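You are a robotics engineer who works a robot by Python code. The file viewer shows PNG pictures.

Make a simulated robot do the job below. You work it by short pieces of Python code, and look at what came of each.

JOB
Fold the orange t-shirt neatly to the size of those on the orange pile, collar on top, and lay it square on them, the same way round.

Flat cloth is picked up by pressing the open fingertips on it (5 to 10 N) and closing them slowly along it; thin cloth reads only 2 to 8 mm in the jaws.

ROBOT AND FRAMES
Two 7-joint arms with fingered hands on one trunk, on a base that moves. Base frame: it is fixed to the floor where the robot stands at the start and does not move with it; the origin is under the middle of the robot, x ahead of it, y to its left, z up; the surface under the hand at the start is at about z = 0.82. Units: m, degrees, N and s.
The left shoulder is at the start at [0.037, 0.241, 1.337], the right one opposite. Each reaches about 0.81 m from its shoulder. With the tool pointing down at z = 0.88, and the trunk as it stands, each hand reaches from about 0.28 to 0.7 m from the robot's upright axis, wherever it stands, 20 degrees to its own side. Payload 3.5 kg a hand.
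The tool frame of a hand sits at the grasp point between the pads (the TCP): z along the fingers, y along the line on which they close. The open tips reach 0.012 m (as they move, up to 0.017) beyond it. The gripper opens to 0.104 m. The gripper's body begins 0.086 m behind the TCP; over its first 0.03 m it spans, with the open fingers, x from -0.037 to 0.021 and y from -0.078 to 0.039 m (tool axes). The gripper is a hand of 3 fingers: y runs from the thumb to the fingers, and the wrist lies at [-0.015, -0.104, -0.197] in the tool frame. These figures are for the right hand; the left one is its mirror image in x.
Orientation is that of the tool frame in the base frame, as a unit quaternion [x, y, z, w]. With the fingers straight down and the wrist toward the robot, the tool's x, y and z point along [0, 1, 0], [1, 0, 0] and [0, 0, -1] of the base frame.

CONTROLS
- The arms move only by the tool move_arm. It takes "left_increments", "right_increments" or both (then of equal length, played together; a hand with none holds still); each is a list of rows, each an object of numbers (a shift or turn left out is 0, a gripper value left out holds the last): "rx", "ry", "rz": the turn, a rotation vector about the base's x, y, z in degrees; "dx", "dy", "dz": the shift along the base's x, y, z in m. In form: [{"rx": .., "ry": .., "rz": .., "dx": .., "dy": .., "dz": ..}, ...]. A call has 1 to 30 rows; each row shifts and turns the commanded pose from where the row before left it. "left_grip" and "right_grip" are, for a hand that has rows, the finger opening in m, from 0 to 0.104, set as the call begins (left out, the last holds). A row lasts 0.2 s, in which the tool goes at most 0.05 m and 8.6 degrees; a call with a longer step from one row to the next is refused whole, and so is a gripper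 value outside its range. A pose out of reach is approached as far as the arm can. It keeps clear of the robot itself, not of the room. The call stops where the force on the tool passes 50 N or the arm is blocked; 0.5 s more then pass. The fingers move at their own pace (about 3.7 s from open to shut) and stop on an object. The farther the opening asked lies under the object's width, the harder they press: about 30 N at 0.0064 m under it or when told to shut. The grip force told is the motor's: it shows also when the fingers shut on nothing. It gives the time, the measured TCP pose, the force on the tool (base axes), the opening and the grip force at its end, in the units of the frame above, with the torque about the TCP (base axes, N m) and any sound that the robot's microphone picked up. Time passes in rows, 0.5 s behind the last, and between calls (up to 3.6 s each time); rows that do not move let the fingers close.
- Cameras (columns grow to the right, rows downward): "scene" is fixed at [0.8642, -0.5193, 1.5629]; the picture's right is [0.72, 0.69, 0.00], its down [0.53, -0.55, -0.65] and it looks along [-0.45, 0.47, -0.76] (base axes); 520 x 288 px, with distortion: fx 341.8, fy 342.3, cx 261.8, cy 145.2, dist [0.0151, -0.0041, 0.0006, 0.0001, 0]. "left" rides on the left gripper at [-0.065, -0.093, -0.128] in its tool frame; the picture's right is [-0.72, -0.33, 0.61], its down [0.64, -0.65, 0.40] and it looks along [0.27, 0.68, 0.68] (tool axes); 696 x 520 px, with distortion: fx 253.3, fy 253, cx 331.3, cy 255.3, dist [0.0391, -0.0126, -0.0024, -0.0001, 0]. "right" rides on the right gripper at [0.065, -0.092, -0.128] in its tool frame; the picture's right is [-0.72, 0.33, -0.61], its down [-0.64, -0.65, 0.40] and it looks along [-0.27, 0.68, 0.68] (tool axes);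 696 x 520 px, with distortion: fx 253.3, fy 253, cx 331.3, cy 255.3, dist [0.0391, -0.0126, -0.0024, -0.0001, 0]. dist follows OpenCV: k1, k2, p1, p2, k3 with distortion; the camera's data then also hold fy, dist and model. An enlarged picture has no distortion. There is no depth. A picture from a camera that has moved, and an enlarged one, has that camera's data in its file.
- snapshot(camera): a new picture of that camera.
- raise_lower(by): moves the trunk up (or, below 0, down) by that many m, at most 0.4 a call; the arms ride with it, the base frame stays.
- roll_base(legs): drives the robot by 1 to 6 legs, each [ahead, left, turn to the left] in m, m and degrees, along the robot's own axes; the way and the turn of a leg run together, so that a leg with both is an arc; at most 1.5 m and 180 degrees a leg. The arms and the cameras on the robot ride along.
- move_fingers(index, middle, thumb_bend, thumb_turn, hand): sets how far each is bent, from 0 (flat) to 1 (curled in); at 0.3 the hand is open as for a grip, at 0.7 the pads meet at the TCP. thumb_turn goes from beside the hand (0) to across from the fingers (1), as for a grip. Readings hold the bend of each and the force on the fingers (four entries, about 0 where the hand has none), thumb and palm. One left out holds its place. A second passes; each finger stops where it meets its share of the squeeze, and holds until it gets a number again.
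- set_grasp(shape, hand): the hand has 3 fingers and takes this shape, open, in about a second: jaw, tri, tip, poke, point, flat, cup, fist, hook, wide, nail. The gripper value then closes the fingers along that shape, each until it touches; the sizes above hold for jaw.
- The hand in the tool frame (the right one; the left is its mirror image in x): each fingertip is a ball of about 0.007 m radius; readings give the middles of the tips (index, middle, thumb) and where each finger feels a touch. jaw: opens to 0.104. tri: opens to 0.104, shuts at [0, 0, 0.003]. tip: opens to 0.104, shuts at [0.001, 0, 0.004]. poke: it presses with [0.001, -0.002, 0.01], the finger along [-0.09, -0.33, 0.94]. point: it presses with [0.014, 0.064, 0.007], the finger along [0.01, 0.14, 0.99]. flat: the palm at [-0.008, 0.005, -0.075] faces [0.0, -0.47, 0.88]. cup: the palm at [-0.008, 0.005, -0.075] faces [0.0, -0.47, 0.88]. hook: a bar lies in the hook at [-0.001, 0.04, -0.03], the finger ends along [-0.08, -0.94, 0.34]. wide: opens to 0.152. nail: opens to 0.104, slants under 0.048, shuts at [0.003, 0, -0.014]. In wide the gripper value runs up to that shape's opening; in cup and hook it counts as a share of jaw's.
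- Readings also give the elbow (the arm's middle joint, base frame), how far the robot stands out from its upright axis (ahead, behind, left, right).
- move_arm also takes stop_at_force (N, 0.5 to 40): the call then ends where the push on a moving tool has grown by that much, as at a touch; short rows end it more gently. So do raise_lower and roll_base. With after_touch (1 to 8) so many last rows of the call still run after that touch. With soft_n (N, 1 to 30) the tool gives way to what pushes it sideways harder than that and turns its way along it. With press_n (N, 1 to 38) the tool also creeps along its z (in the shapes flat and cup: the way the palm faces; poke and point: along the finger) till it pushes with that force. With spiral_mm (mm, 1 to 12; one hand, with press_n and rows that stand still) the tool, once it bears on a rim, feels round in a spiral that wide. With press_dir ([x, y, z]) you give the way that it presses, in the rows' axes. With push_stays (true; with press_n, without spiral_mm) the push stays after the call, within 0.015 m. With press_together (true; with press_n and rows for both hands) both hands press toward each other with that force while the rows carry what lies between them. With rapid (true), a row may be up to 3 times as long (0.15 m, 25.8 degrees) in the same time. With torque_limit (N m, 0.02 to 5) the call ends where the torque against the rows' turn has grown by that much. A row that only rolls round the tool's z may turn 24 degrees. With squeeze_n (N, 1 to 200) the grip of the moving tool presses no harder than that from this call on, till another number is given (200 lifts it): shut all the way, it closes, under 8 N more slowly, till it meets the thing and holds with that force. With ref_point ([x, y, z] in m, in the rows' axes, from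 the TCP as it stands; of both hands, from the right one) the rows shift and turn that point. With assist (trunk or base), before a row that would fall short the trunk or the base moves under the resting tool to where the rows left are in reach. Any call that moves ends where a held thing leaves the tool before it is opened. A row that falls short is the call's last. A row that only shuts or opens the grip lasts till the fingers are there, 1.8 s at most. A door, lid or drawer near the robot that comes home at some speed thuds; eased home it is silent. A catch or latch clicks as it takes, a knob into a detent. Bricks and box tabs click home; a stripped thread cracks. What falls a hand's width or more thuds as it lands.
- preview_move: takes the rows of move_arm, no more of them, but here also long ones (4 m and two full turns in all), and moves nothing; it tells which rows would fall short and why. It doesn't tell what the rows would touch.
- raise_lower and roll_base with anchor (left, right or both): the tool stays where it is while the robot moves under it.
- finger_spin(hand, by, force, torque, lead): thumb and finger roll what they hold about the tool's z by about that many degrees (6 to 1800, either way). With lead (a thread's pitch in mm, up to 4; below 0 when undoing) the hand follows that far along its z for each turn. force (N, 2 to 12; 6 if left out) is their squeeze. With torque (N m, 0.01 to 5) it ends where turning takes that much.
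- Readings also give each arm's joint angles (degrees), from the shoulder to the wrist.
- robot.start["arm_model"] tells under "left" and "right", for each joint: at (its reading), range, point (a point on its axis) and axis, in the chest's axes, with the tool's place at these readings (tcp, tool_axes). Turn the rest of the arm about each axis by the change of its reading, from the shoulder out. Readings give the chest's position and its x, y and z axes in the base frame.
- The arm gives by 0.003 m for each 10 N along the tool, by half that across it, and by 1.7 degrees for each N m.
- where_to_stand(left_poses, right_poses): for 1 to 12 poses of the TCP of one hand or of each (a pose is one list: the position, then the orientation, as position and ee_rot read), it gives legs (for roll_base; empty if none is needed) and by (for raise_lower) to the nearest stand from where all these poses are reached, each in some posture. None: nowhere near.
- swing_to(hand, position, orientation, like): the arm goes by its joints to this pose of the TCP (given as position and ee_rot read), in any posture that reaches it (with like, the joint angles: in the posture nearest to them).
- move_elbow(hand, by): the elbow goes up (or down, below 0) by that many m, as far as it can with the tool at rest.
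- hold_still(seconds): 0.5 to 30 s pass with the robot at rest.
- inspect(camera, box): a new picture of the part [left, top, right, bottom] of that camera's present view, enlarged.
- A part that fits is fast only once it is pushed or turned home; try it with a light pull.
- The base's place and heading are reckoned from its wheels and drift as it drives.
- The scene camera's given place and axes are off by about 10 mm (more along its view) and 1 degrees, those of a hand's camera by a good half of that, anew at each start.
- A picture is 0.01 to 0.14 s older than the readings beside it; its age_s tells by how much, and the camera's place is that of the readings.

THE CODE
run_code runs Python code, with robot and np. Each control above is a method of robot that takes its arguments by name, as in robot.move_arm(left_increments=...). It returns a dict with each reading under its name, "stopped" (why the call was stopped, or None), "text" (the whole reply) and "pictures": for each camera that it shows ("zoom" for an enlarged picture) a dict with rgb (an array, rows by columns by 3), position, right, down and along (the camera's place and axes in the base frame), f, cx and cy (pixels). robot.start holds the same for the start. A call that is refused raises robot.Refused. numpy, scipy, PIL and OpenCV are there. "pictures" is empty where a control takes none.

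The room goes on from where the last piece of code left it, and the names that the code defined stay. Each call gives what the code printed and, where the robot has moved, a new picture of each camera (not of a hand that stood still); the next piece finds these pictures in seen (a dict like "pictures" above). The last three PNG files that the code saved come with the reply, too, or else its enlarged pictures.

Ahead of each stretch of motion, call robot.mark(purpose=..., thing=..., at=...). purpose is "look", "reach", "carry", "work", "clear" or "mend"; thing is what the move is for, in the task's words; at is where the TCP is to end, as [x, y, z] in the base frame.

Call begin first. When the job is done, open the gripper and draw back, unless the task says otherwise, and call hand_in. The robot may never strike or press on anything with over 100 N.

Request:
begin()

```text
The code runs in /workdir/runs/start0.
time_s: 0.0
left_position: [0.4688, 0.0611, 1.1272]
left_ee_rot: [0.707, 0.707, 0.0, 0.0]
left_wrist_force: [0.0, 0.0, 0.0]
left_moment: [0.0, 0.0, 0.0]
left_width: 0.1035
left_grip_force: 0.1
left_shape: jaw
left_bend: [0.3, 0.3, 0.3, 0.97]
left_finger forces: [0.0, 0.0, 0.1, 0.0, 0.1, 0.0]
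left_fingertips: [[-0.006, 0.0575, 0.0031], [0.0112, 0.0595, 0.0041], [-0.0006, -0.059, 0.0018]]
left_joint angles: [38.7, -5.2, -29.4, 113.4, -5.5, -115.1, 27.1]
left_elbow: [0.233, 0.199, 1.11]
right_position: [0.4495, -0.3149, 1.0878]
right_ee_rot: [0.707, 0.707, -0.001, 0.001]
right_wrist_force: [0.0, 0.0, 0.0]
right_moment: [0.0, 0.0, 0.0]
right_width: 0.1035
right_grip_force: 0.0
right_shape: jaw
right_bend: [0.3, 0.3, 0.3, 0.97]
right_finger forces: [0.0, 0.0, 0.1, 0.0, 0.0, 0.0]
right_fingertips: [[0.006, 0.0577, 0.0034], [-0.0105, 0.059, 0.0035], [0.0012, -0.0584, 0.0024]]
right_joint angles: [21.5, 40.3, -5.9, 123.6, 35.6, -95.2, 25.1]
right_elbow: [0.139, -0.433, 1.127]
trunk travel left (down, up): [-0.432, 0.322]
robot x, y, heading: [-0.003, 0.0034, -0.1]
stands out: [0.54, 0.24, 0.3, 0.51]
chest position: [0.0167, 0.0, 1.338]
chest axes: [[0.9989, 0.0, -0.0463], [0.0, 1.0, 0.0], [0.0463, 0.0, 0.9989]]
at 0 s; pictures: scene, right, left
```

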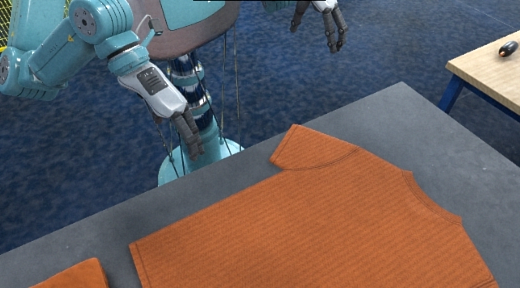

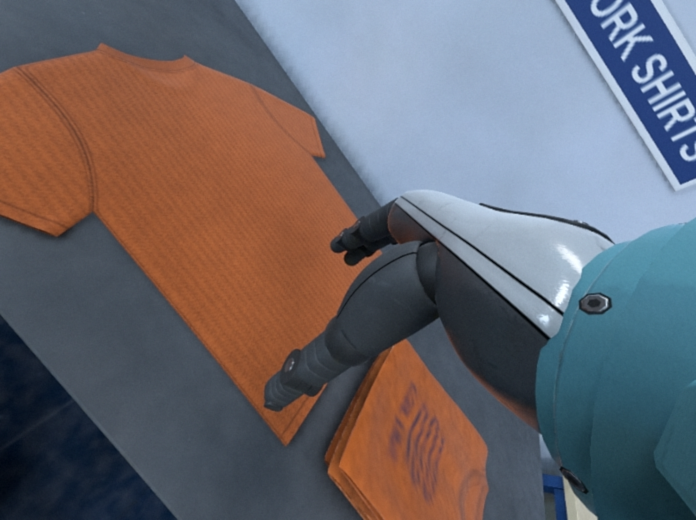

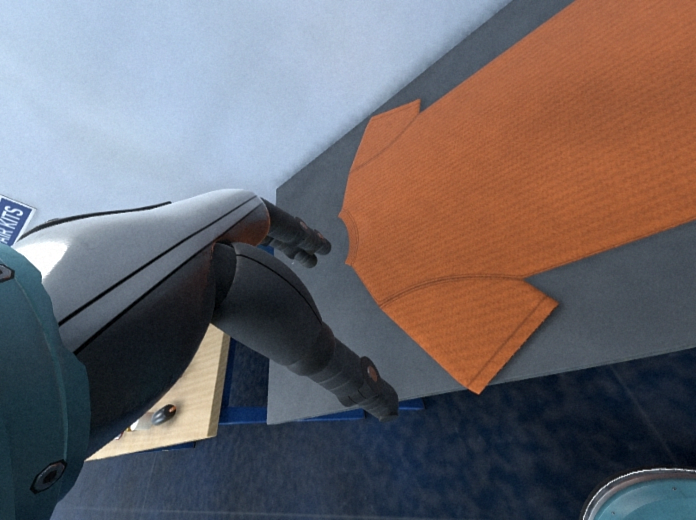

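```python
import cv2, json
from PIL import Image
print(robot.start.keys())
for k,v in robot.start['pictures'].items():
    print(k,{a:(b if a!='rgb' else b.shape) for a,b in v.items()})
print(robot.start['arm_model'])
def proj(p,P):
    P=np.asarray(P,float)
    d=P-np.array(p['position'])
    x=d@np.array(p['right']); y=d@np.array(p['down']); z=d@np.array(p['along'])
    zz=np.where(z>1e-6,z,np.nan)
    x=x/zz;y=y/zz
    if p.get('dist') is not None:
        k1,k2,p1,p2,k3=p['dist']
        r2=x*x+y*y
        r2c=np.where(r2<4.2,r2,np.nan)
        f=1+k1*r2c+k2*r2c**2+k3*r2c**3
        x,y=x*f+2*p1*x*y+p2*(r2+2*x*x), y*f+p1*(r2+2*y*y)+2*p2*x*y
    return np.stack([p['f']*x+p['cx'],p.get('fy',p['f'])*y+p['cy']],-1)
def ray(p,u,v):
    K=np.array([[p['f'],0,p['cx']],[0,p.get('fy',p['f']),p['cy']],[0,0,1.]])
    dist=np.array(p['dist'],float) if p.get('dist') is not None else np.zeros(5)
    q=cv2.undistortPointsIter(np.array([[[u,v]]],float),K,dist,None,None,(3,100,1e-9))[0,0]
    d=q[0]*np.array(p['right'])+q[1]*np.array(p['down'])+np.array(p['along'])
    return np.array(p['position']),d/np.linalg.norm(d)
def onz(p,u,v,z=0.82):
    o,d=ray(p,u,v); return o+d*(z-o[2])/d[2]
def ortho(p,z=0.82,xr=(0.2,1.2),yr=(-1.0,0.6),res=0.0015,grid=True):
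    xs=np.arange(xr[1],xr[0],-res); ys=np.arange(yr[1],yr[0],-res)
    X,Y=np.meshgrid(xs,ys,indexing='ij')
    uv=proj(p,np.stack([X,Y,np.full_like(X,z)],-1))
    uv=np.nan_to_num(uv,nan=-100).astype(np.float32)
    im=cv2.remap(np.ascontiguousarray(p['rgb']),uv[...,0],uv[...,1],cv2.INTER_CUBIC)
    if grid:
        ov=im.copy()
        for x in np.arange(np.ceil(xr[0]*10)/10,xr[1],0.1):
            r=int(round((xr[1]-x)/res)); cv2.line(ov,(0,r),(im.shape[1],r),(255,255,255),1)
            cv2.putText(im,'%.1f'%x,(2,r-2),0,0.4,(255,255,0),1);cv2.putText(ov,'%.1f'%x,(2,r-2),0,0.4,(255,255,0),1)
        for y in np.arange(np.ceil(yr[0]*10)/10,yr[1],0.1):
            c=int(round((yr[1]-y)/res)); cv2.line(ov,(c,0),(c,im.shape[0]),(255,255,255),1)
            cv2.putText(im,'%.1f'%y,(c+2,12),0,0.4,(255,255,0),1);cv2.putText(ov,'%.1f'%y,(c+2,12),0,0.4,(255,255,0),1)
        im=cv2.addWeighted(im,0.7,ov,0.3,0)
    return im
def save(im,n): Image.fromarray(im).save(n)
P0=robot.start['pictures']
for k in P0: save(ortho(P0[k]),'o_%s.png'%k)
```

```text
dict_keys(['stopped', 'text', 'time_s', 'left_position', 'left_ee_rot', 'left_wrist_force', 'left_moment', 'left_width', 'left_grip_force', 'left_shape', 'left_bend', 'left_finger forces', 'left_fingertips', 'left_joint angles', 'left_elbow', 'right_position', 'right_ee_rot', 'right_wrist_force', 'right_moment', 'right_width', 'right_grip_force', 'right_shape', 'right_bend', 'right_finger forces', 'right_fingertips', 'right_joint angles', 'right_elbow', 'trunk travel left (down, up)', 'robot x, y, heading', 'stands out', 'chest position', 'chest axes', 'pictures', 'arm_model'])
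scene {'position': array([ 0.8642, -0.5193,  1.5629]), 'right': array([0.7207, 0.6933, 0.    ]), 'down': array([ 0.5261, -0.5468, -0.6513]), 'along': array([-0.4515,  0.4694, -0.7588]), 'f': 341.8, 'cx': 261.8, 'cy': 145.2, 'fy': 342.3, 'dist': array([ 0.0151, -0.0041,  0.0006,  0.0001,  0.    ]), 'model': 'radial', 'age_s': 0.028, 'rgb': (288, 520, 3)}
right {'position': array([ 0.3578, -0.2503,  1.2148]), 'right': array([ 0.3257, -0.7184,  0.6146]), 'down': array([-0.6541, -0.6407, -0.4021]), 'along': array([ 0.6826, -0.2711, -0.6786]), 'f': 253.3, 'cx': 331.3, 'cy': 255.3, 'fy': 253.0, 'dist': array([ 0.0391, -0.0126, -0.0024, -0.0001,  0.    ]), 'model': 'radial', 'age_s': 0.02, 'rgb': (520, 696, 3)}
left {'position': array([ 0.375 , -0.0035,  1.2553]), 'right': array([-0.3282, -0.7194, -0.6122]), 'down': array([-0.6521,  0.6414, -0.4042]), 'along': array([ 0.6834,  0.2666, -0.6797]), 'f': 253.3, 'cx': 331.3, 'cy': 255.3, 'fy': 253.0, 'dist': array([ 0.0391, -0.0126, -0.0024, -0.0001,  0.    ]), 'model': 'radial', 'age_s': 0.029, 'rgb': (520, 696, 3)}
{'left': {'at': [38.71, -5.24, -29.39, 113.43, -5.54, -115.1, 27.07], 'range': [[-66.0, 170.0], [-23.0, 147.0], [-147.0, 147.0], [2.0, 144.0], [-164.0, 164.0], [-115.0, 115.0], [-172.0, 172.0]], 'point': [[0.02, 0.1735, 0.0], [0.02, 0.2405, 0.0], [0.0763, 0.2323, -0.0703], [0.2265, 0.1989, -0.2177], [0.2816, 0.1542, -0.1566], [0.348, 0.0762, 0.0026], [0.3831, 0.0762, -0.0398]], 'axis': [[0.0, -1.0, 0.0], [0.7803, 0.0, 0.6254], [-0.6228, 0.0913, 0.7771], [-0.4328, -0.8676, -0.2448], [-0.3505, 0.4122, -0.841], [-0.3505, -0.8904, -0.2903], [-0.6378, 0.0, 0.7702]], 'slides': [False, False, False, False, False, False, False], 'tcp': [0.4614, 0.0611, -0.1897], 'tool_axes': [[0.0, 1.0, 0.0], [0.9989, 0.0, 0.0458], [0.0458, 0.0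, -0.9989]]}, 'right': {'at': [21.53, 40.33, -5.89, 123.6, 35.59, -95.24, 25.11], 'range': [[-66.0, 170.0], [-23.0, 147.0], [-147.0, 147.0], [2.0, 144.0], [-164.0, 164.0], [-115.0, 115.0], [-172.0, 172.0]], 'point': [[0.02, -0.1735, 0.0], [0.02, -0.2405, 0.0], [0.0453, -0.2991, -0.0642], [0.1317, -0.4335, -0.2052], [0.2101, -0.41, -0.1598], [0.3306, -0.3299, -0.0377], [0.3657, -0.3299, -0.0801]], 'axis': [[0.0, -1.0, 0.0], [-0.9302, 0.0, -0.367], [0.2798, -0.6472, -0.7091], [-0.1409, -0.7583, 0.6365], [0.6362, 0.4233, 0.645], [0.327, -0.9052, 0.2715], [0.6379, -0.0006, -0.7702]], 'slides': [False, False, False, False, False, False, False], 'tcp': [0.444, -0.3149, -0.23], 'tool_axes': [[-0.0002, 1.0, -0.001], [0.9989, 0.0002, 0.0459], [0.0459, -0.0009, -0.9989]]}}
at 0 s; pictures: o_scene.png, o_right.png, o_left.png
```

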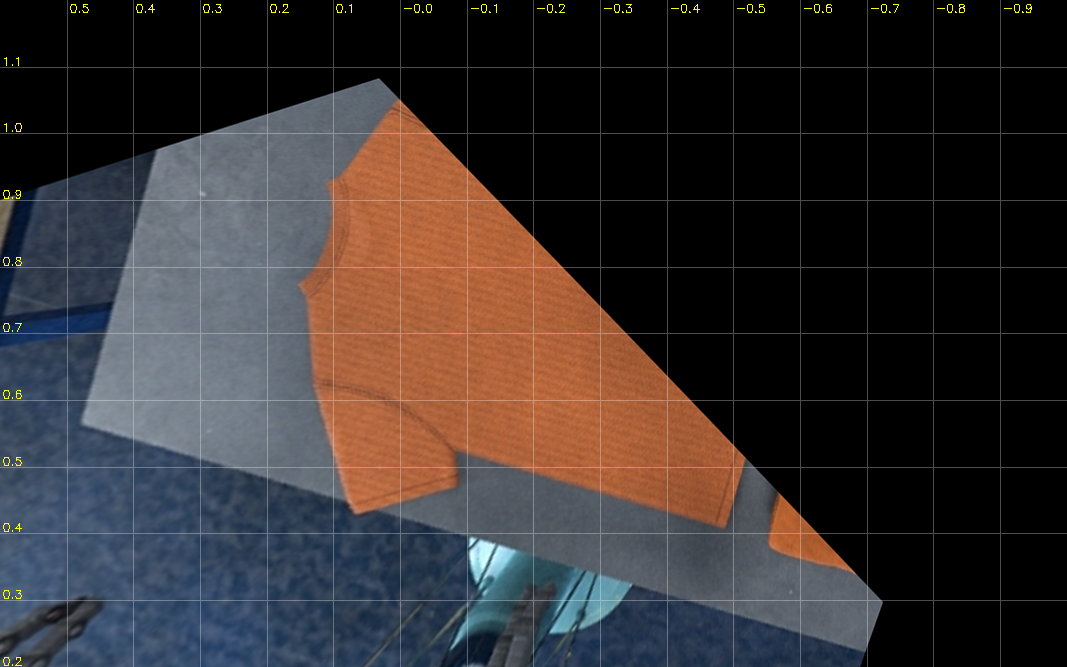

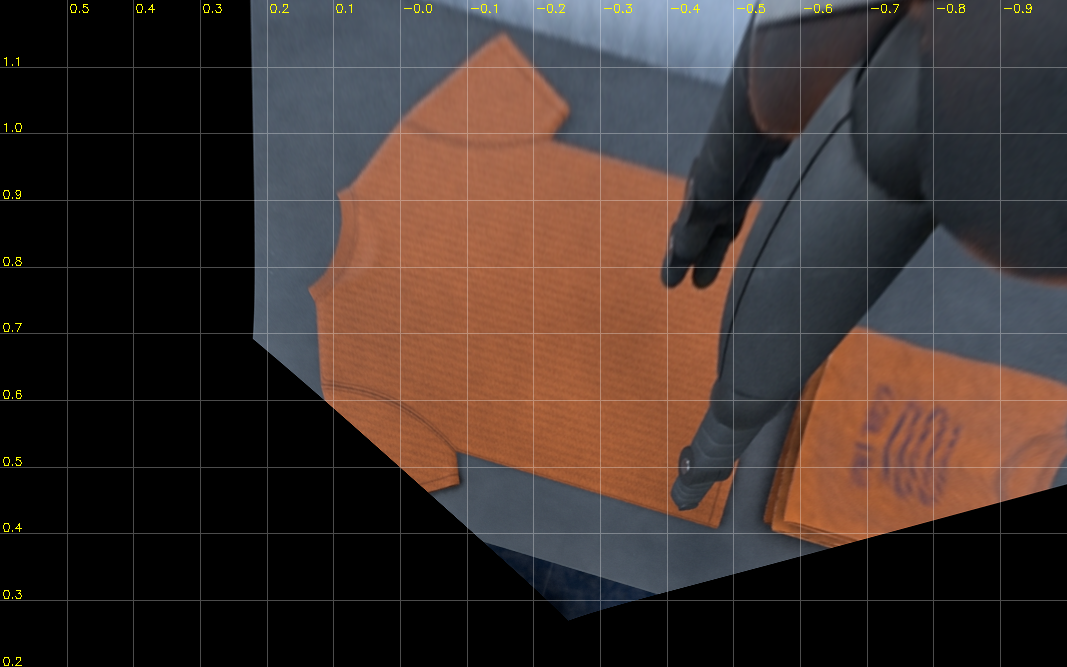

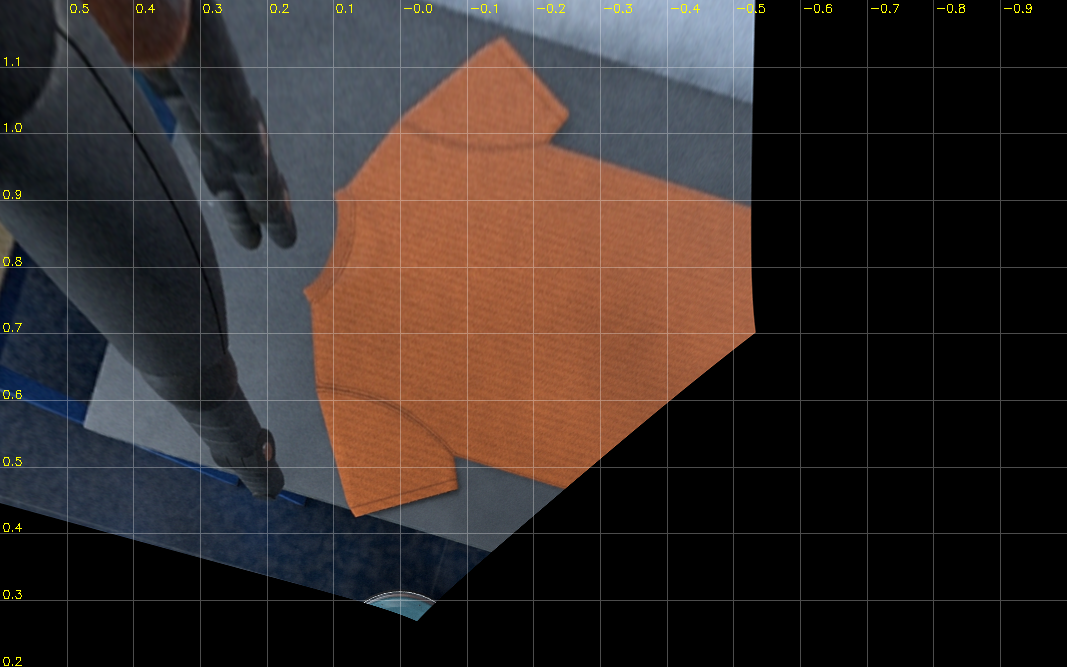

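```python
r=robot.inspect(camera='right',box=[300,320,520,520]); z1=r['pictures']['zoom']; print({a:(b if a!='rgb' else b.shape) for a,b in z1.items()})
save(z1['rgb'],'z1.png')
r=robot.inspect(camera='right',box=[0,20,340,260]); z2=r['pictures']['zoom']; save(z2['rgb'],'z2.png')
r=robot.inspect(camera='scene',box=[0,190,180,288]); z3=r['pictures']['zoom']; save(z3['rgb'],'z3.png')
```

```text
{'position': array([ 0.3578, -0.2503,  1.2148]), 'right': array([ 0.3257, -0.7184,  0.6146]), 'down': array([-0.6541, -0.6407, -0.4021]), 'along': array([ 0.6826, -0.2711, -0.6786]), 'f': 669.3, 'cx': 144.1, 'cy': -169.2, 'age_s': 0.02, 'rgb': (517, 696, 3)}
at 0 s; pictures: z1.png, z2.png, z3.png
```

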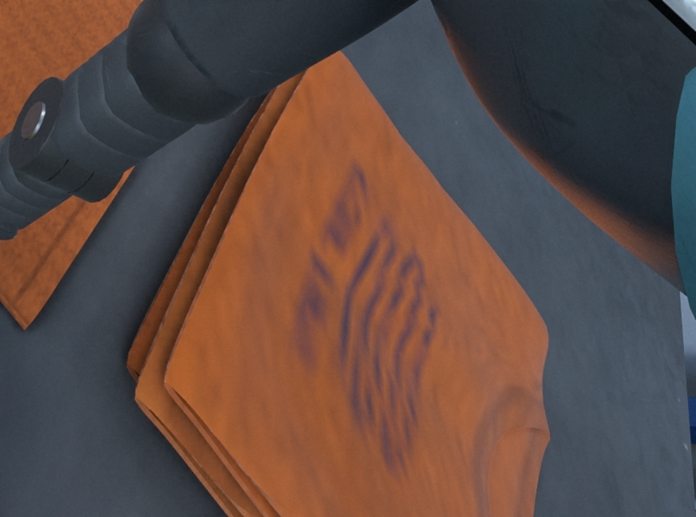

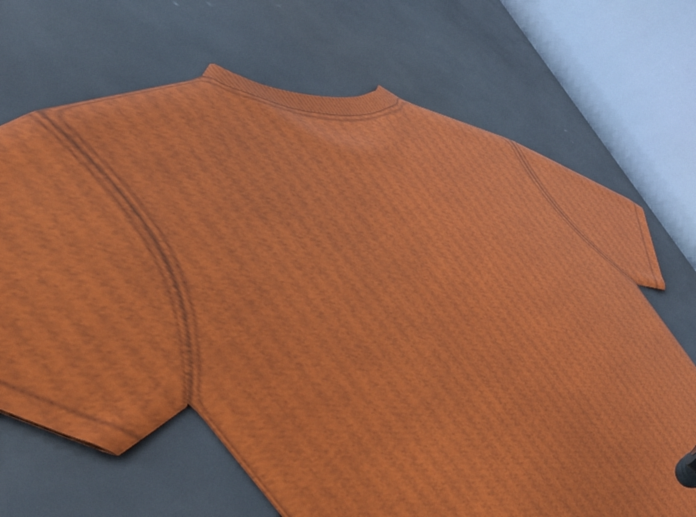

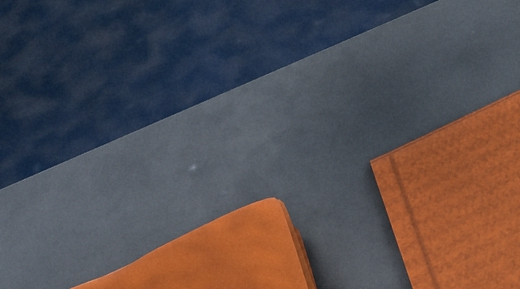

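```python
TH=np.radians(-16.0)
U=np.array([np.cos(TH),np.sin(TH),0]); V=np.array([-np.sin(TH),np.cos(TH),0]); Z=np.array([0,0,1.])
def T2B(u,v,z=0.82): return u*U+v*V+z*Z
def B2T(P): P=np.asarray(P); return np.array([P@U,P@V,P[...,2]]).T
def orthoT(p,z=0.82,ur=(0.3,1.25),vr=(-1.0,0.7),res=0.0015,grid=True,step=0.1):
    us=np.arange(ur[1],ur[0],-res); vs=np.arange(vr[1],vr[0],-res)
    A,B=np.meshgrid(us,vs,indexing='ij')
    P=A[...,None]*U+B[...,None]*V+z*Z
    uv=np.nan_to_num(proj(p,P),nan=-100).astype(np.float32)
    im=cv2.remap(np.ascontiguousarray(p['rgb']),uv[...,0],uv[...,1],cv2.INTER_CUBIC)
    if grid:
        ov=im.copy()
        for x in np.arange(np.ceil(ur[0]/step)*step,ur[1],step):
            r=int(round((ur[1]-x)/res)); cv2.line(ov,(0,r),(im.shape[1],r),(255,255,255),1)
            for q in (im,ov): cv2.putText(q,'%.2f'%x,(2,r-2),0,0.4,(255,255,0),1)
        for y in np.arange(np.ceil(vr[0]/step)*step,vr[1],step):
            c=int(round((vr[1]-y)/res)); cv2.line(ov,(c,0),(c,im.shape[0]),(255,255,255),1)
            for q in (im,ov): cv2.putText(q,'%.2f'%y,(c+2,12),0,0.4,(255,255,0),1)
        im=cv2.addWeighted(im,0.75,ov,0.25,0)
    return im
save(orthoT(P0['right']),'a.png'); save(orthoT(P0['left']),'b.png'); save(orthoT(P0['scene']),'c.png')
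def tri(obs):
    A=np.zeros((3,3));b=np.zeros(3)
    for p,u,v in obs:
        o,d=ray(p,u,v); M=np.eye(3)-np.outer(d,d); A+=M;b+=M@o
    X=np.linalg.solve(A,b)
    return X,[np.round(proj(p,X)-[u,v],1) for p,u,v in obs]
X,e=tri([(z1,166,385),(z3,274,198)]);print('pile top corner',B2T(X),e)
X,e=tri([(z1,24,329),(z3,371,161)]);print('hem corner',B2T(X),e)
```

```text
pile top corner [ 0.54628759 -0.41568742  0.8583194 ] [array([3.3, 6.6]), array([4.6, 0.6])]
hem corner [ 0.52445716 -0.35244732  0.81039057] [array([2.7, 6.2]), array([4.3, 0.2])]
at 0 s; pictures: a.png, b.png, c.png
```

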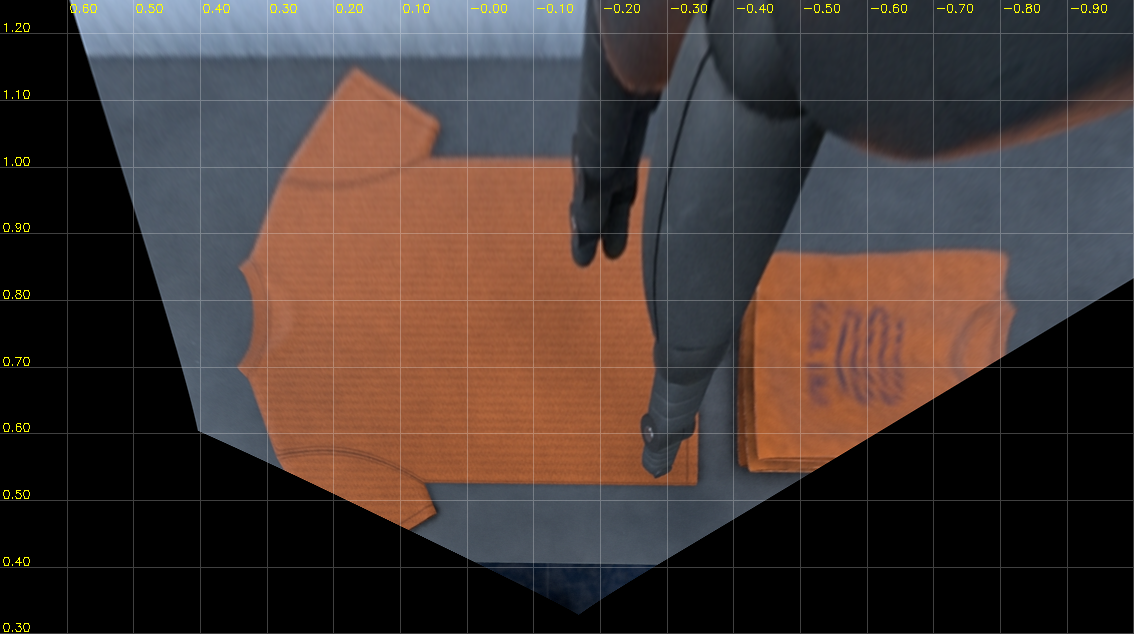

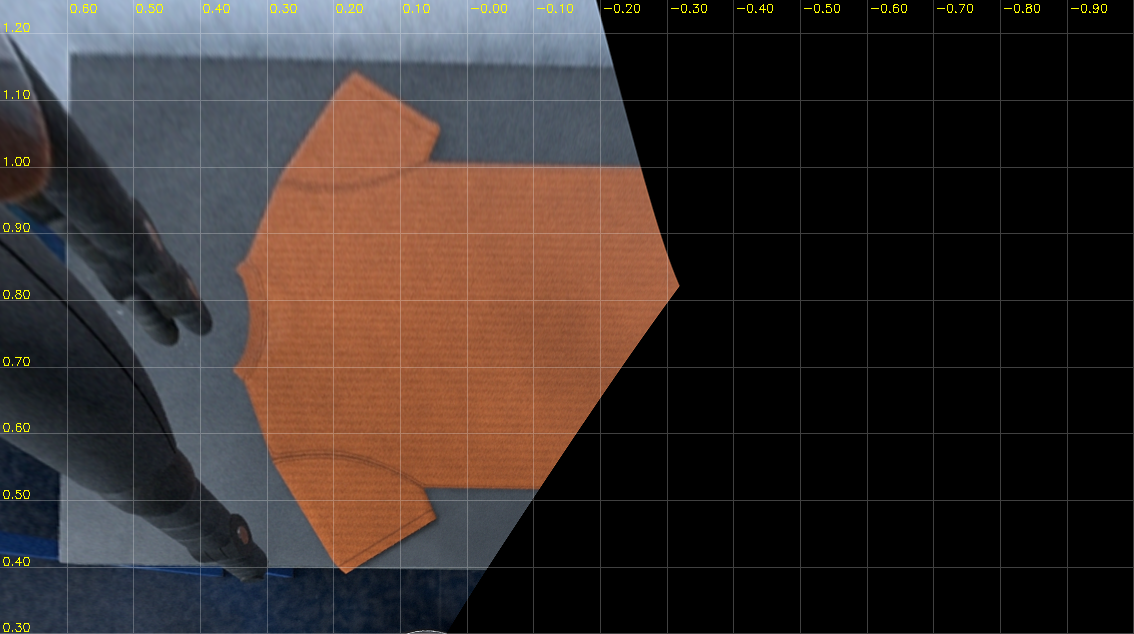

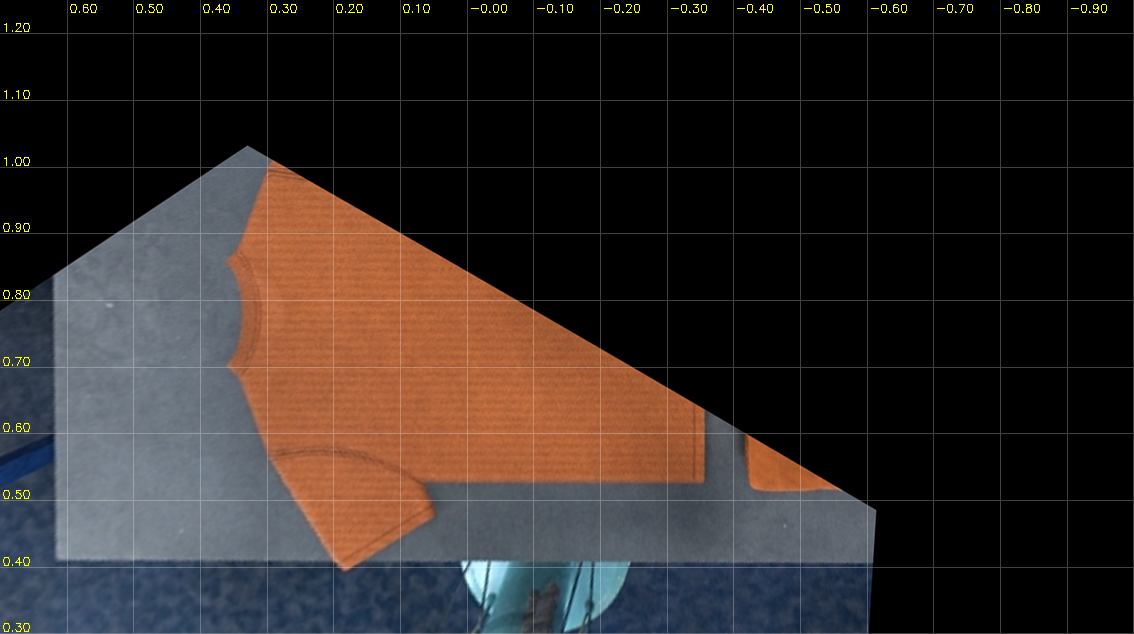

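```python
from scipy.spatial.transform import Rotation as Rot
save(orthoT(z1,z=0.858,ur=(0.45,0.95),vr=(-0.9,-0.3),res=0.0007,step=0.05),'a.png')
save(cv2.resize(P0['scene']['rgb'],None,fx=2,fy=2,interpolation=cv2.INTER_CUBIC),'b.png')
RD=Rot.from_matrix(np.array([[0,1,0],[1,0,0],[0,0,-1.]]).T)
def ori(yaw=0,pitch=0,roll=0):
    # yaw about z (deg, from the table's axes); pitch>0: fingers point away from the wrist; roll about the hand's ahead axis
    return Rot.from_rotvec([0,0,TH+np.radians(yaw)])*Rot.from_rotvec([np.radians(roll),0,0])*Rot.from_rotvec([0,-np.radians(pitch),0])*RD
def pose(u,v,z,**k): return [float(x) for x in list(T2B(u,v,z))+list(ori(**k).as_quat())]
for pitch in (0,15,30):
  for name,L,R in [('far',[pose(1.10,0.14,0.83,pitch=pitch)],[pose(0.985,-0.31,0.83,pitch=pitch)]),
                 ('near',[pose(0.44,0.14,0.83,pitch=pitch)],[pose(0.55,-0.31,0.83,pitch=pitch)])]:
    r=robot.where_to_stand(left_poses=L,right_poses=R); print(pitch,name,r['text'])
```

```text
0 far legs: None
by: None
0 near legs: []
by: -0.1
15 far legs: None
by: None
15 near legs: []
by: -0.1
30 far legs: [[0.225, -0.225, 0.0], [0.0, 0.0, -30.0]]
by: -0.2
30 near legs: []
by: -0.1
at 0 s; pictures: scene, a.png, b.png
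```

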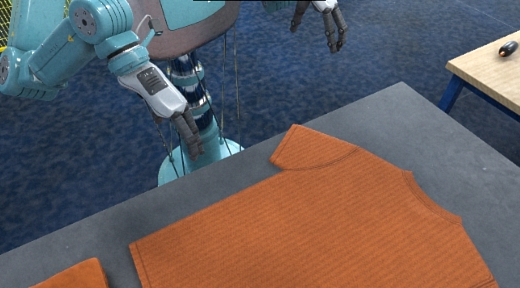

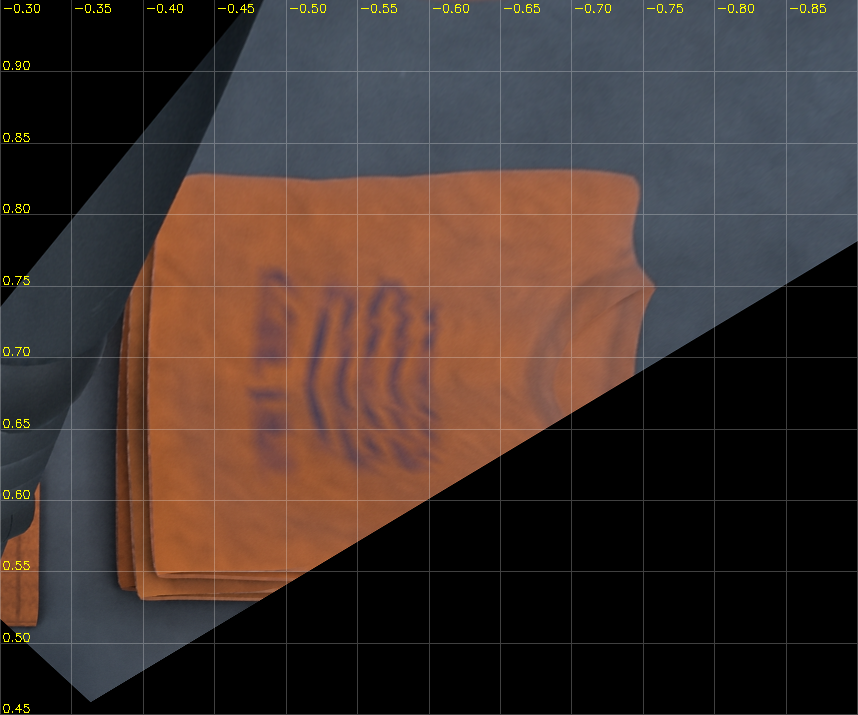

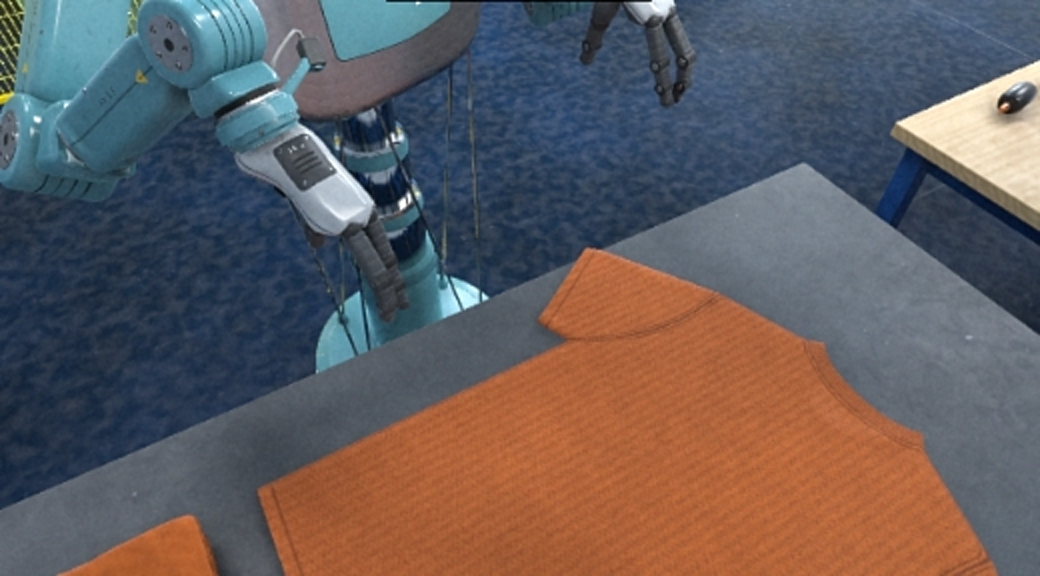

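```python
import time
for pitch in (0,20):
  for u in (0.7,0.75,0.8,0.85,0.9,0.95,1.0,1.05,1.1):
    r=robot.where_to_stand(left_poses=[pose(u,0.14,0.83,pitch=pitch)])
    lg=r['legs']
    print(pitch,u,lg,r['by'], None if not lg else np.round(B2T(np.array([lg[0][0],lg[0][1],0])),3))
r=robot.preview_move(left_increments=[{'dx':0.4,'dz':-0.29}]); print(r['text'])
r=robot.preview_move(left_increments=[{'dx':0.5,'dz':-0.29}]); print(r['text'])
r=robot.preview_move(left_increments=[{'dx':0.3,'dz':-0.29}]); print(r['text'])
r=robot.preview_move(left_increments=[{'dx':0.1,'dz':-0.8}]); print(r['text'])
```

```text
0 0.7 [[0.075, -0.075, 0.0]] -0.3 [ 0.093 -0.051  0.   ]
0 0.75 [[0.15, -0.15, 0.0]] -0.2 [ 0.186 -0.103  0.   ]
0 0.8 [[0.225, -0.075, 0.0]] -0.2 [ 0.237 -0.01   0.   ]
0 0.85 [[0.225, -0.225, 0.0]] -0.2 [ 0.278 -0.154  0.   ]
0 0.9 [[0.225, -0.15, 0.0], [0.0, 0.0, -15.0]] -0.2 [ 0.258 -0.082  0.   ]
0 0.95 [[0.225, -0.15, 0.0], [0.0, 0.0, -30.0]] -0.2 [ 0.258 -0.082  0.   ]
0 1.0 [[0.225, 0.0, 0.0], [0.0, 0.0, -60.0]] -0.2 [0.216 0.062 0.   ]
0 1.05 [[0.3, 0.0, 0.0], [0.0, 0.0, -60.0]] -0.2 [0.288 0.083 0.   ]
0 1.1 [[0.3, 0.0, 0.0], [0.0, 0.0, -60.0]] -0.2 [0.288 0.083 0.   ]
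20 0.7 [] -0.4 None
20 0.75 [[0.075, -0.075, 0.0]] -0.3 [ 0.093 -0.051  0.   ]
20 0.8 [[0.15, 0.0, 0.0]] -0.3 [0.144 0.041 0.   ]
20 0.85 [[0.225, -0.075, 0.0]] -0.2 [ 0.237 -0.01   0.   ]
20 0.9 [[0.15, -0.075, 0.0], [0.0, 0.0, -15.0]] -0.3 [ 0.165 -0.031  0.   ]
20 0.95 [[0.225, -0.15, 0.0], [0.0, 0.0, -15.0]] -0.2 [ 0.258 -0.082  0.   ]
20 1.0 [[0.225, -0.15, 0.0], [0.0, 0.0, -30.0]] -0.2 [ 0.258 -0.082  0.   ]
20 1.05 [[0.225, 0.0, 0.0], [0.0, 0.0, -60.0]] -0.2 [0.216 0.062 0.   ]
20 1.1 [[0.3, 0.0, 0.0], [0.0, 0.0, -60.0]] -0.2 [0.288 0.083 0.   ]
left hand would fall short: row 1 (row 1: the arm is stretched; short by 0.24 m and 0.0 degrees; no clear posture reaches the last pose from here; it does with the base 0.2 m ahead and 0.0 to the left and the trunk moved by -0.15; with assist the robot looks for a place from which the rows are in reach)
left fingertips at the last pose, as now bent (base frame): [[0.927, 0.055, 0.834], [0.928, 0.072, 0.833], [0.81, 0.061, 0.835]]
left hand would fall short: row 1 (row 1: the arm is stretched; short by 0.33 m and 0.0 degrees; no clear posture reaches the last pose from here; it does with the base 0.3 m ahead and 0.0 to the left and the trunk moved by -0.15; with assist the robot looks for a place from which the rows are in reach)
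left fingertips at the last pose, as now bent (base frame): [[1.027, 0.055, 0.834], [1.028, 0.072, 0.833], [0.91, 0.061, 0.835]]
left hand would fall short: row 1 (row 1: the arm is stretched; short by 0.147 m and 0.0 degrees; the last pose is in reach with the trunk moved by -0.25 m; with assist the robot looks for a place from which the rows are in reach)
left fingertips at the last pose, as now bent (base frame): [[0.827, 0.055, 0.834], [0.828, 0.072, 0.833], [0.71, 0.061, 0.835]]
left hand would fall short: row 1 (row 1: the arm is stretched; short by 0.403 m and 0.0 degrees; the last pose is in reach with the trunk moved by -0.4 m; with assist the robot looks for a place from which the rows are in reach)
left fingertips at the last pose, as now bent (base frame): [[0.627, 0.055, 0.324], [0.628, 0.072, 0.323], [0.51, 0.061, 0.325]]
at 0 s; pictures: scene
```

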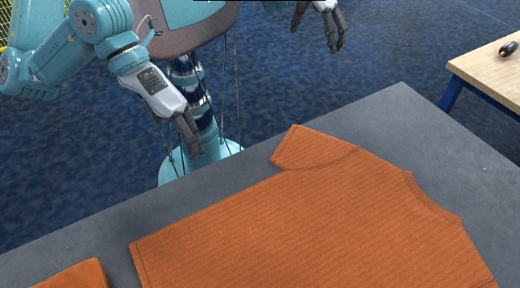

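```python
r=robot.inspect(camera='scene',box=[60,0,340,200]); zb=r['pictures']['zoom']
im=cv2.resize(zb['rgb'],None,fx=2,fy=2,interpolation=cv2.INTER_CUBIC)
for z in np.arange(0,1.3,0.1):
    q=proj(zb,[-0.003,0.003,z])*2
    cv2.circle(im,tuple(int(a) for a in q),3,(255,0,0),-1); cv2.putText(im,'%.1f'%z,(int(q[0])+5,int(q[1])),0,0.5,(255,255,0),1)
a=np.linspace(0,2*np.pi,100)
for rad,z in ((0.24,0.15),(0.15,1.05)):
    q=proj(zb,np.stack([rad*np.cos(a),rad*np.sin(a),z+0*a],-1))*2
    cv2.polylines(im,[q.astype(np.int32)],True,(255,255,0),1)
save(im,'a.png')
r=robot.inspect(camera='left',box=[450,340,696,520]); save(r['pictures']['zoom']['rgb'],'b.png')
r=robot.inspect(camera='left',box=[150,300,480,520]); save(r['pictures']['zoom']['rgb'],'c.png')
```

```text
at 0 s; pictures: a.png, b.png, c.png
```

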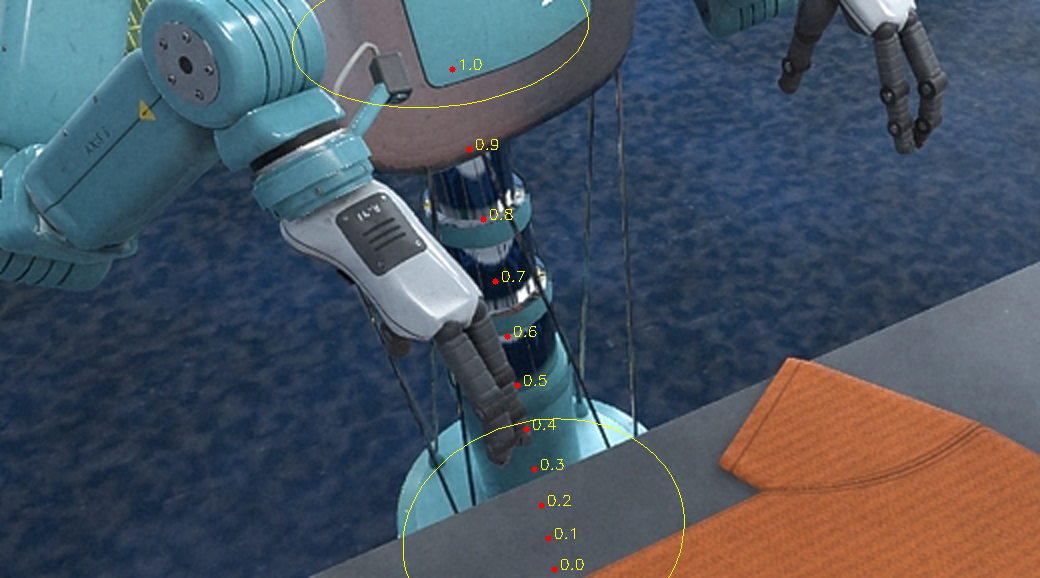

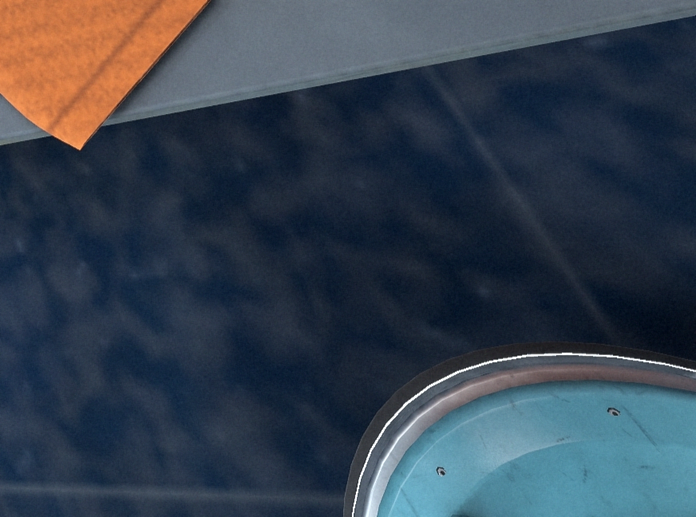

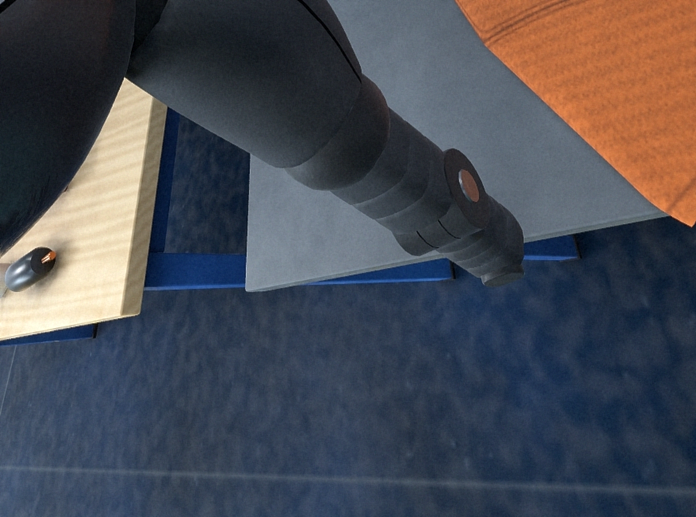

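```python
import re
from scipy.optimize import least_squares
AM=robot.start['arm_model']
def fk(hand,q):
    m=AM[hand]; Rm=np.eye(3); t=np.zeros(3); pts=[]
    for i in range(7):
        p=np.array(m['point'][i]); a=np.array(m['axis'][i]); a=a/np.linalg.norm(a)
        pts.append(Rm@p+t)
        Ri=Rot.from_rotvec(a*np.radians(q[i]-m['at'][i])).as_matrix()
        t=Rm@(p-Ri@p)+t; Rm=Rm@Ri
    return Rm@np.array(m['tcp'])+t, Rm@np.array(m['tool_axes']).T, pts
q=list(AM['left']['at'])
for e in (2,10,20,40,144):
    q[3]=e; p,Rm,pts=fk('left',q); print(e,np.linalg.norm(pts[5]-pts[1]), np.linalg.norm(pts[6]-pts[5]))
p,Rm,pts=fk('left',AM['left']['at']); print(Rm.T@(pts[5]-p),Rm.T@(pts[6]-p))
S=robot.start
lp=np.array(S['left_position'])
for z in (0.83,1.0):
  for x in np.arange(0.60,0.88,0.02):
    r=robot.preview_move(left_increments=[{'dx':x-lp[0],'dy':0.225-lp[1],'dz':z-lp[2]}])
    t=r['text'].split('\n')[0]
    print(z,round(x,2),t[40:220])
```

```text
2 0.5809089026745061 0.05504334655523776
10 0.5827996741563828 0.05504334655523777
20 0.5811767888335024 0.05504334655523776
40 0.5647288603743471 0.05504334655523771
144 0.23492159011606925 0.05504334655523774
[ 0.0151     -0.10446792 -0.19728219] [ 0.0151     -0.07134845 -0.15332125]
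0.83 0.6 
0.83 0.62 
0.83 0.64 : the arm is stretched; short by 0.006 m and 0.0 degrees; the last pose is in reach with the trunk moved by -0.1 m; with assist the robot looks for a place from which the rows are 
0.83 0.66 : the arm is stretched; short by 0.026 m and 0.0 degrees; the last pose is in reach with the trunk moved by -0.1 m; with assist the robot looks for a place from which the rows are 
0.83 0.68 : the arm is stretched; short by 0.047 m and 0.0 degrees; the last pose is in reach with the trunk moved by -0.15 m; with assist the robot looks for a place from which the rows are
0.83 0.7 : the arm is stretched; short by 0.068 m and 0.0 degrees; the last pose is in reach with the trunk moved by -0.2 m; with assist the robot looks for a place from which the rows are 
0.83 0.72 : the arm is stretched; short by 0.088 m and 0.0 degrees; the last pose is in reach with the trunk moved by -0.2 m; with assist the robot looks for a place from which the rows are 
0.83 0.74 : the arm is stretched; short by 0.108 m and 0.0 degrees; the last pose is in reach with the trunk moved by -0.25 m; with assist the robot looks for a place from which the rows are
0.83 0.76 : the arm is stretched; short by 0.128 m and 0.0 degrees; the last pose is in reach with the trunk moved by -0.3 m; with assist the robot looks for a place from which the rows are 
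0.83 0.78 : the arm is stretched; short by 0.147 m and 0.0 degrees; the last pose is in reach with the trunk moved by -0.35 m; with assist the robot looks for a place from which the rows are
0.83 0.8 : the arm is stretched; short by 0.167 m and 0.0 degrees; the last pose is in reach with the trunk moved by -0.4 m; with assist the robot looks for a place from which the rows are 
0.83 0.82 : the arm is stretched; short by 0.186 m and 0.0 degrees; the last pose is in reach with the trunk moved by -0.35 m; with assist the robot looks for a place from which the rows are
0.83 0.84 : the arm is stretched; short by 0.205 m and 0.0 degrees; the last pose is in reach with the trunk moved by -0.4 m; with assist the robot looks for a place from which the rows are 
0.83 0.86 : the arm is stretched; short by 0.224 m and 0.0 degrees; no clear posture reaches the last pose from here; it does with the base 0.1 m ahead and 0.0 to the left and the trunk move
0.83 0.88 : the arm is stretched; short by 0.243 m and 0.0 degrees; no clear posture reaches the last pose from here; it does with the base 0.2 m ahead and 0.0 to the left and the trunk move
1.0 0.6 
1.0 0.62 
1.0 0.64 
1.0 0.66 
1.0 0.68 
1.0 0.7 
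1.0 0.72 : the arm is stretched; short by 0.015 m and 0.0 degrees; the last pose is in reach with the trunk moved by -0.05 m; with assist the robot looks for a place from which the rows are
1.0 0.74 : the arm is stretched; short by 0.038 m and 0.0 degrees; the last pose is in reach with the trunk moved by -0.1 m; with assist the robot looks for a place from which the rows are 
1.0 0.76 : the arm is stretched; short by 0.06 m and 0.0 degrees; the last pose is in reach with the trunk moved by -0.15 m; with assist the robot looks for a place from which the rows are 
1.0 0.78 : the arm is stretched; short by 0.082 m and 0.0 degrees; the last pose is in reach with the trunk moved by -0.25 m; with assist the robot looks for a place from which the rows are
1.0 0.8 : the arm is stretched; short by 0.103 m and 0.0 degrees; no clear posture reaches the last pose from here; it does with the base 0.1 m ahead and 0.0 to the left and the trunk move
1.0 0.82 : the arm is stretched; short by 0.124 m and 0.0 degrees; no clear posture reaches the last pose from here; it does with the base 0.1 m ahead and 0.0 to the left and the trunk move
1.0 0.84 : the arm is stretched; short by 0.145 m and 0.0 degrees; no clear posture reaches the last pose from here; it does with the base 0.1 m ahead and 0.0 to the left and the trunk move
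1.0 0.86 : the arm is stretched; short by 0.166 m and 0.0 degrees; no clear posture reaches the last pose from here; it does with the base 0.2 m ahead and 0.0 to the left; with assist the r
1.0 0.88 : the arm is stretched; short by 0.186 m and 0.0 degrees; no clear posture reaches the last pose from here; it does with the base 0.2 m ahead and 0.0 to the left and the trunk move
at 0 s; pictures: scene
```

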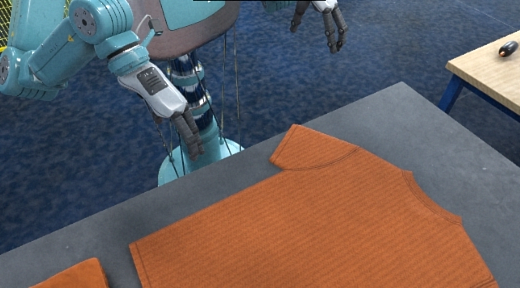

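```python
def chest_of(bu,bv,hd,dz=0):
    Rc=(Rot.from_rotvec([0,0,TH+np.radians(hd)])*Rot.from_rotvec([0,0.0463,0])).as_matrix()
    c=T2B(bu,bv,1.338+dz)+Rot.from_rotvec([0,0,TH+np.radians(hd)]).apply([0.0197,0,0])
    return c,Rc
def ik(hand,P,R,ch,q0):
    c,Rc=ch; Pl=Rc.T@(np.asarray(P)-c); Rl=Rc.T@R.as_matrix()
    rg=np.array(AM[hand]['range']); q0=np.clip(q0,rg[:,0]+0.5,rg[:,1]-0.5); mid=rg.mean(1); half=(rg[:,1]-rg[:,0])/2
    def f(q):
        p,Rm,_=fk(hand,q)
        return np.r_[(p-Pl)*1000,Rot.from_matrix(Rm@Rl.T).as_rotvec()*200,(q-q0)*0.005,((q-mid)/half)**4*0.8]
    s=least_squares(f,q0,bounds=(rg[:,0],rg[:,1]))
    p,Rm,pts=fk(hand,s.x)
    return s.x,np.linalg.norm(p-Pl),np.degrees(Rot.from_matrix(Rm@Rl.T).magnitude()),B2T(Rc@pts[3]+c)
def check(hand,way,ch,q=None):
    q=np.array(S[hand+'_joint angles'],float) if q is None else q
    for (u,v,z,k) in way:
        q,e,er,el=ik(hand,T2B(u,v,z),ori(**k),ch,q)
        print(hand,(u,v,z,k),np.round(q),'err %.3f %.1f'%(e,er),'elbow',np.round(el,2))
    return q
ch=chest_of(0.05,-0.08,0)
check('left',[(0.46,0.16,0.83,{}),(0.29,0.16,0.87,{}),(0.29,0.16,0.87,dict(pitch=-15)),(0.36,0.16,0.94,dict(pitch=-15)),(0.45,0.16,0.97,dict(pitch=-20)),(0.59,0.16,0.85,dict(pitch=-30)),(0.64,0.16,0.85,dict(pitch=-30))],ch)
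check('right',[(0.56,-0.32,0.83,{}),(0.39,-0.32,0.85,{}),(0.45,-0.32,0.89,dict(pitch=-20)),(0.50,-0.32,0.85,dict(pitch=-40)),(0.56,-0.32,0.85,dict(pitch=-40))],ch)
# outline corners in the start pictures
def oT(p,u,v,z=0.82): return np.round(B2T(onz(p,u,v,z)),4)
save(orthoT(P0['left'],ur=(0.36,0.66),vr=(-0.05,0.4),res=0.0005,step=0.05),'a.png')
```

```text
left (0.46, 0.16, 0.83, {}) [ -2.  23. -19. 102.   4. -56.  27.] err 0.000 0.0 elbow [0.09 0.27 1.05]
left (0.29, 0.16, 0.87, {}) [-32.  41. -23. 133. -13. -57.  52.] err 0.000 0.0 elbow [-0.02  0.35  1.13]
left (0.29, 0.16, 0.87, {'pitch': -15}) [-16.  47. -29. 131.   9. -73.  50.] err 0.000 0.0 elbow [0.04 0.37 1.12]
left (0.36, 0.16, 0.94, {'pitch': -15}) [  9.  53. -38. 133.  27. -84.  55.] err 0.000 0.0 elbow [0.13 0.39 1.15]
left (0.45, 0.16, 0.97, {'pitch': -20}) [ 40.  51. -54. 115.  46. -84.  53.] err 0.000 0.0 elbow [0.23 0.38 1.18]
left (0.59, 0.16, 0.85, {'pitch': -30}) [ 57.  15. -58.  32.  52. -65.  14.] err 0.000 0.0 elbow [0.34 0.21 1.18]
left (0.64, 0.16, 0.85, {'pitch': -30}) [ 63.   6. -51.  11.  49. -56.   5.] err 0.018 5.0 elbow [0.36 0.17 1.2 ]
right (0.56, -0.32, 0.83, {}) [ 18.  21. -25.  81.  10. -52.  25.] err 0.000 0.0 elbow [ 0.19 -0.42  1.07]
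right (0.39, -0.32, 0.85, {}) [-14.  31. -21. 118.   0. -58.  36.] err 0.000 0.0 elbow [ 0.04 -0.47  1.08]
right (0.45, -0.32, 0.89, {'pitch': -20}) [ 19.  36. -34. 105.  29. -83.  36.] err 0.000 0.0 elbow [ 0.18 -0.48  1.1 ]
right (0.5, -0.32, 0.85, {'pitch': -40}) [ 44.  25. -50.  60.  47. -83.  24.] err 0.000 0.0 elbow [ 0.29 -0.43  1.14]
right (0.56, -0.32, 0.85, {'pitch': -40}) [ 61.   7. -52.  14.  51. -70.   5.] err 0.000 0.0 elbow [ 0.36 -0.33  1.19]
at 0 s; pictures: a.png
```

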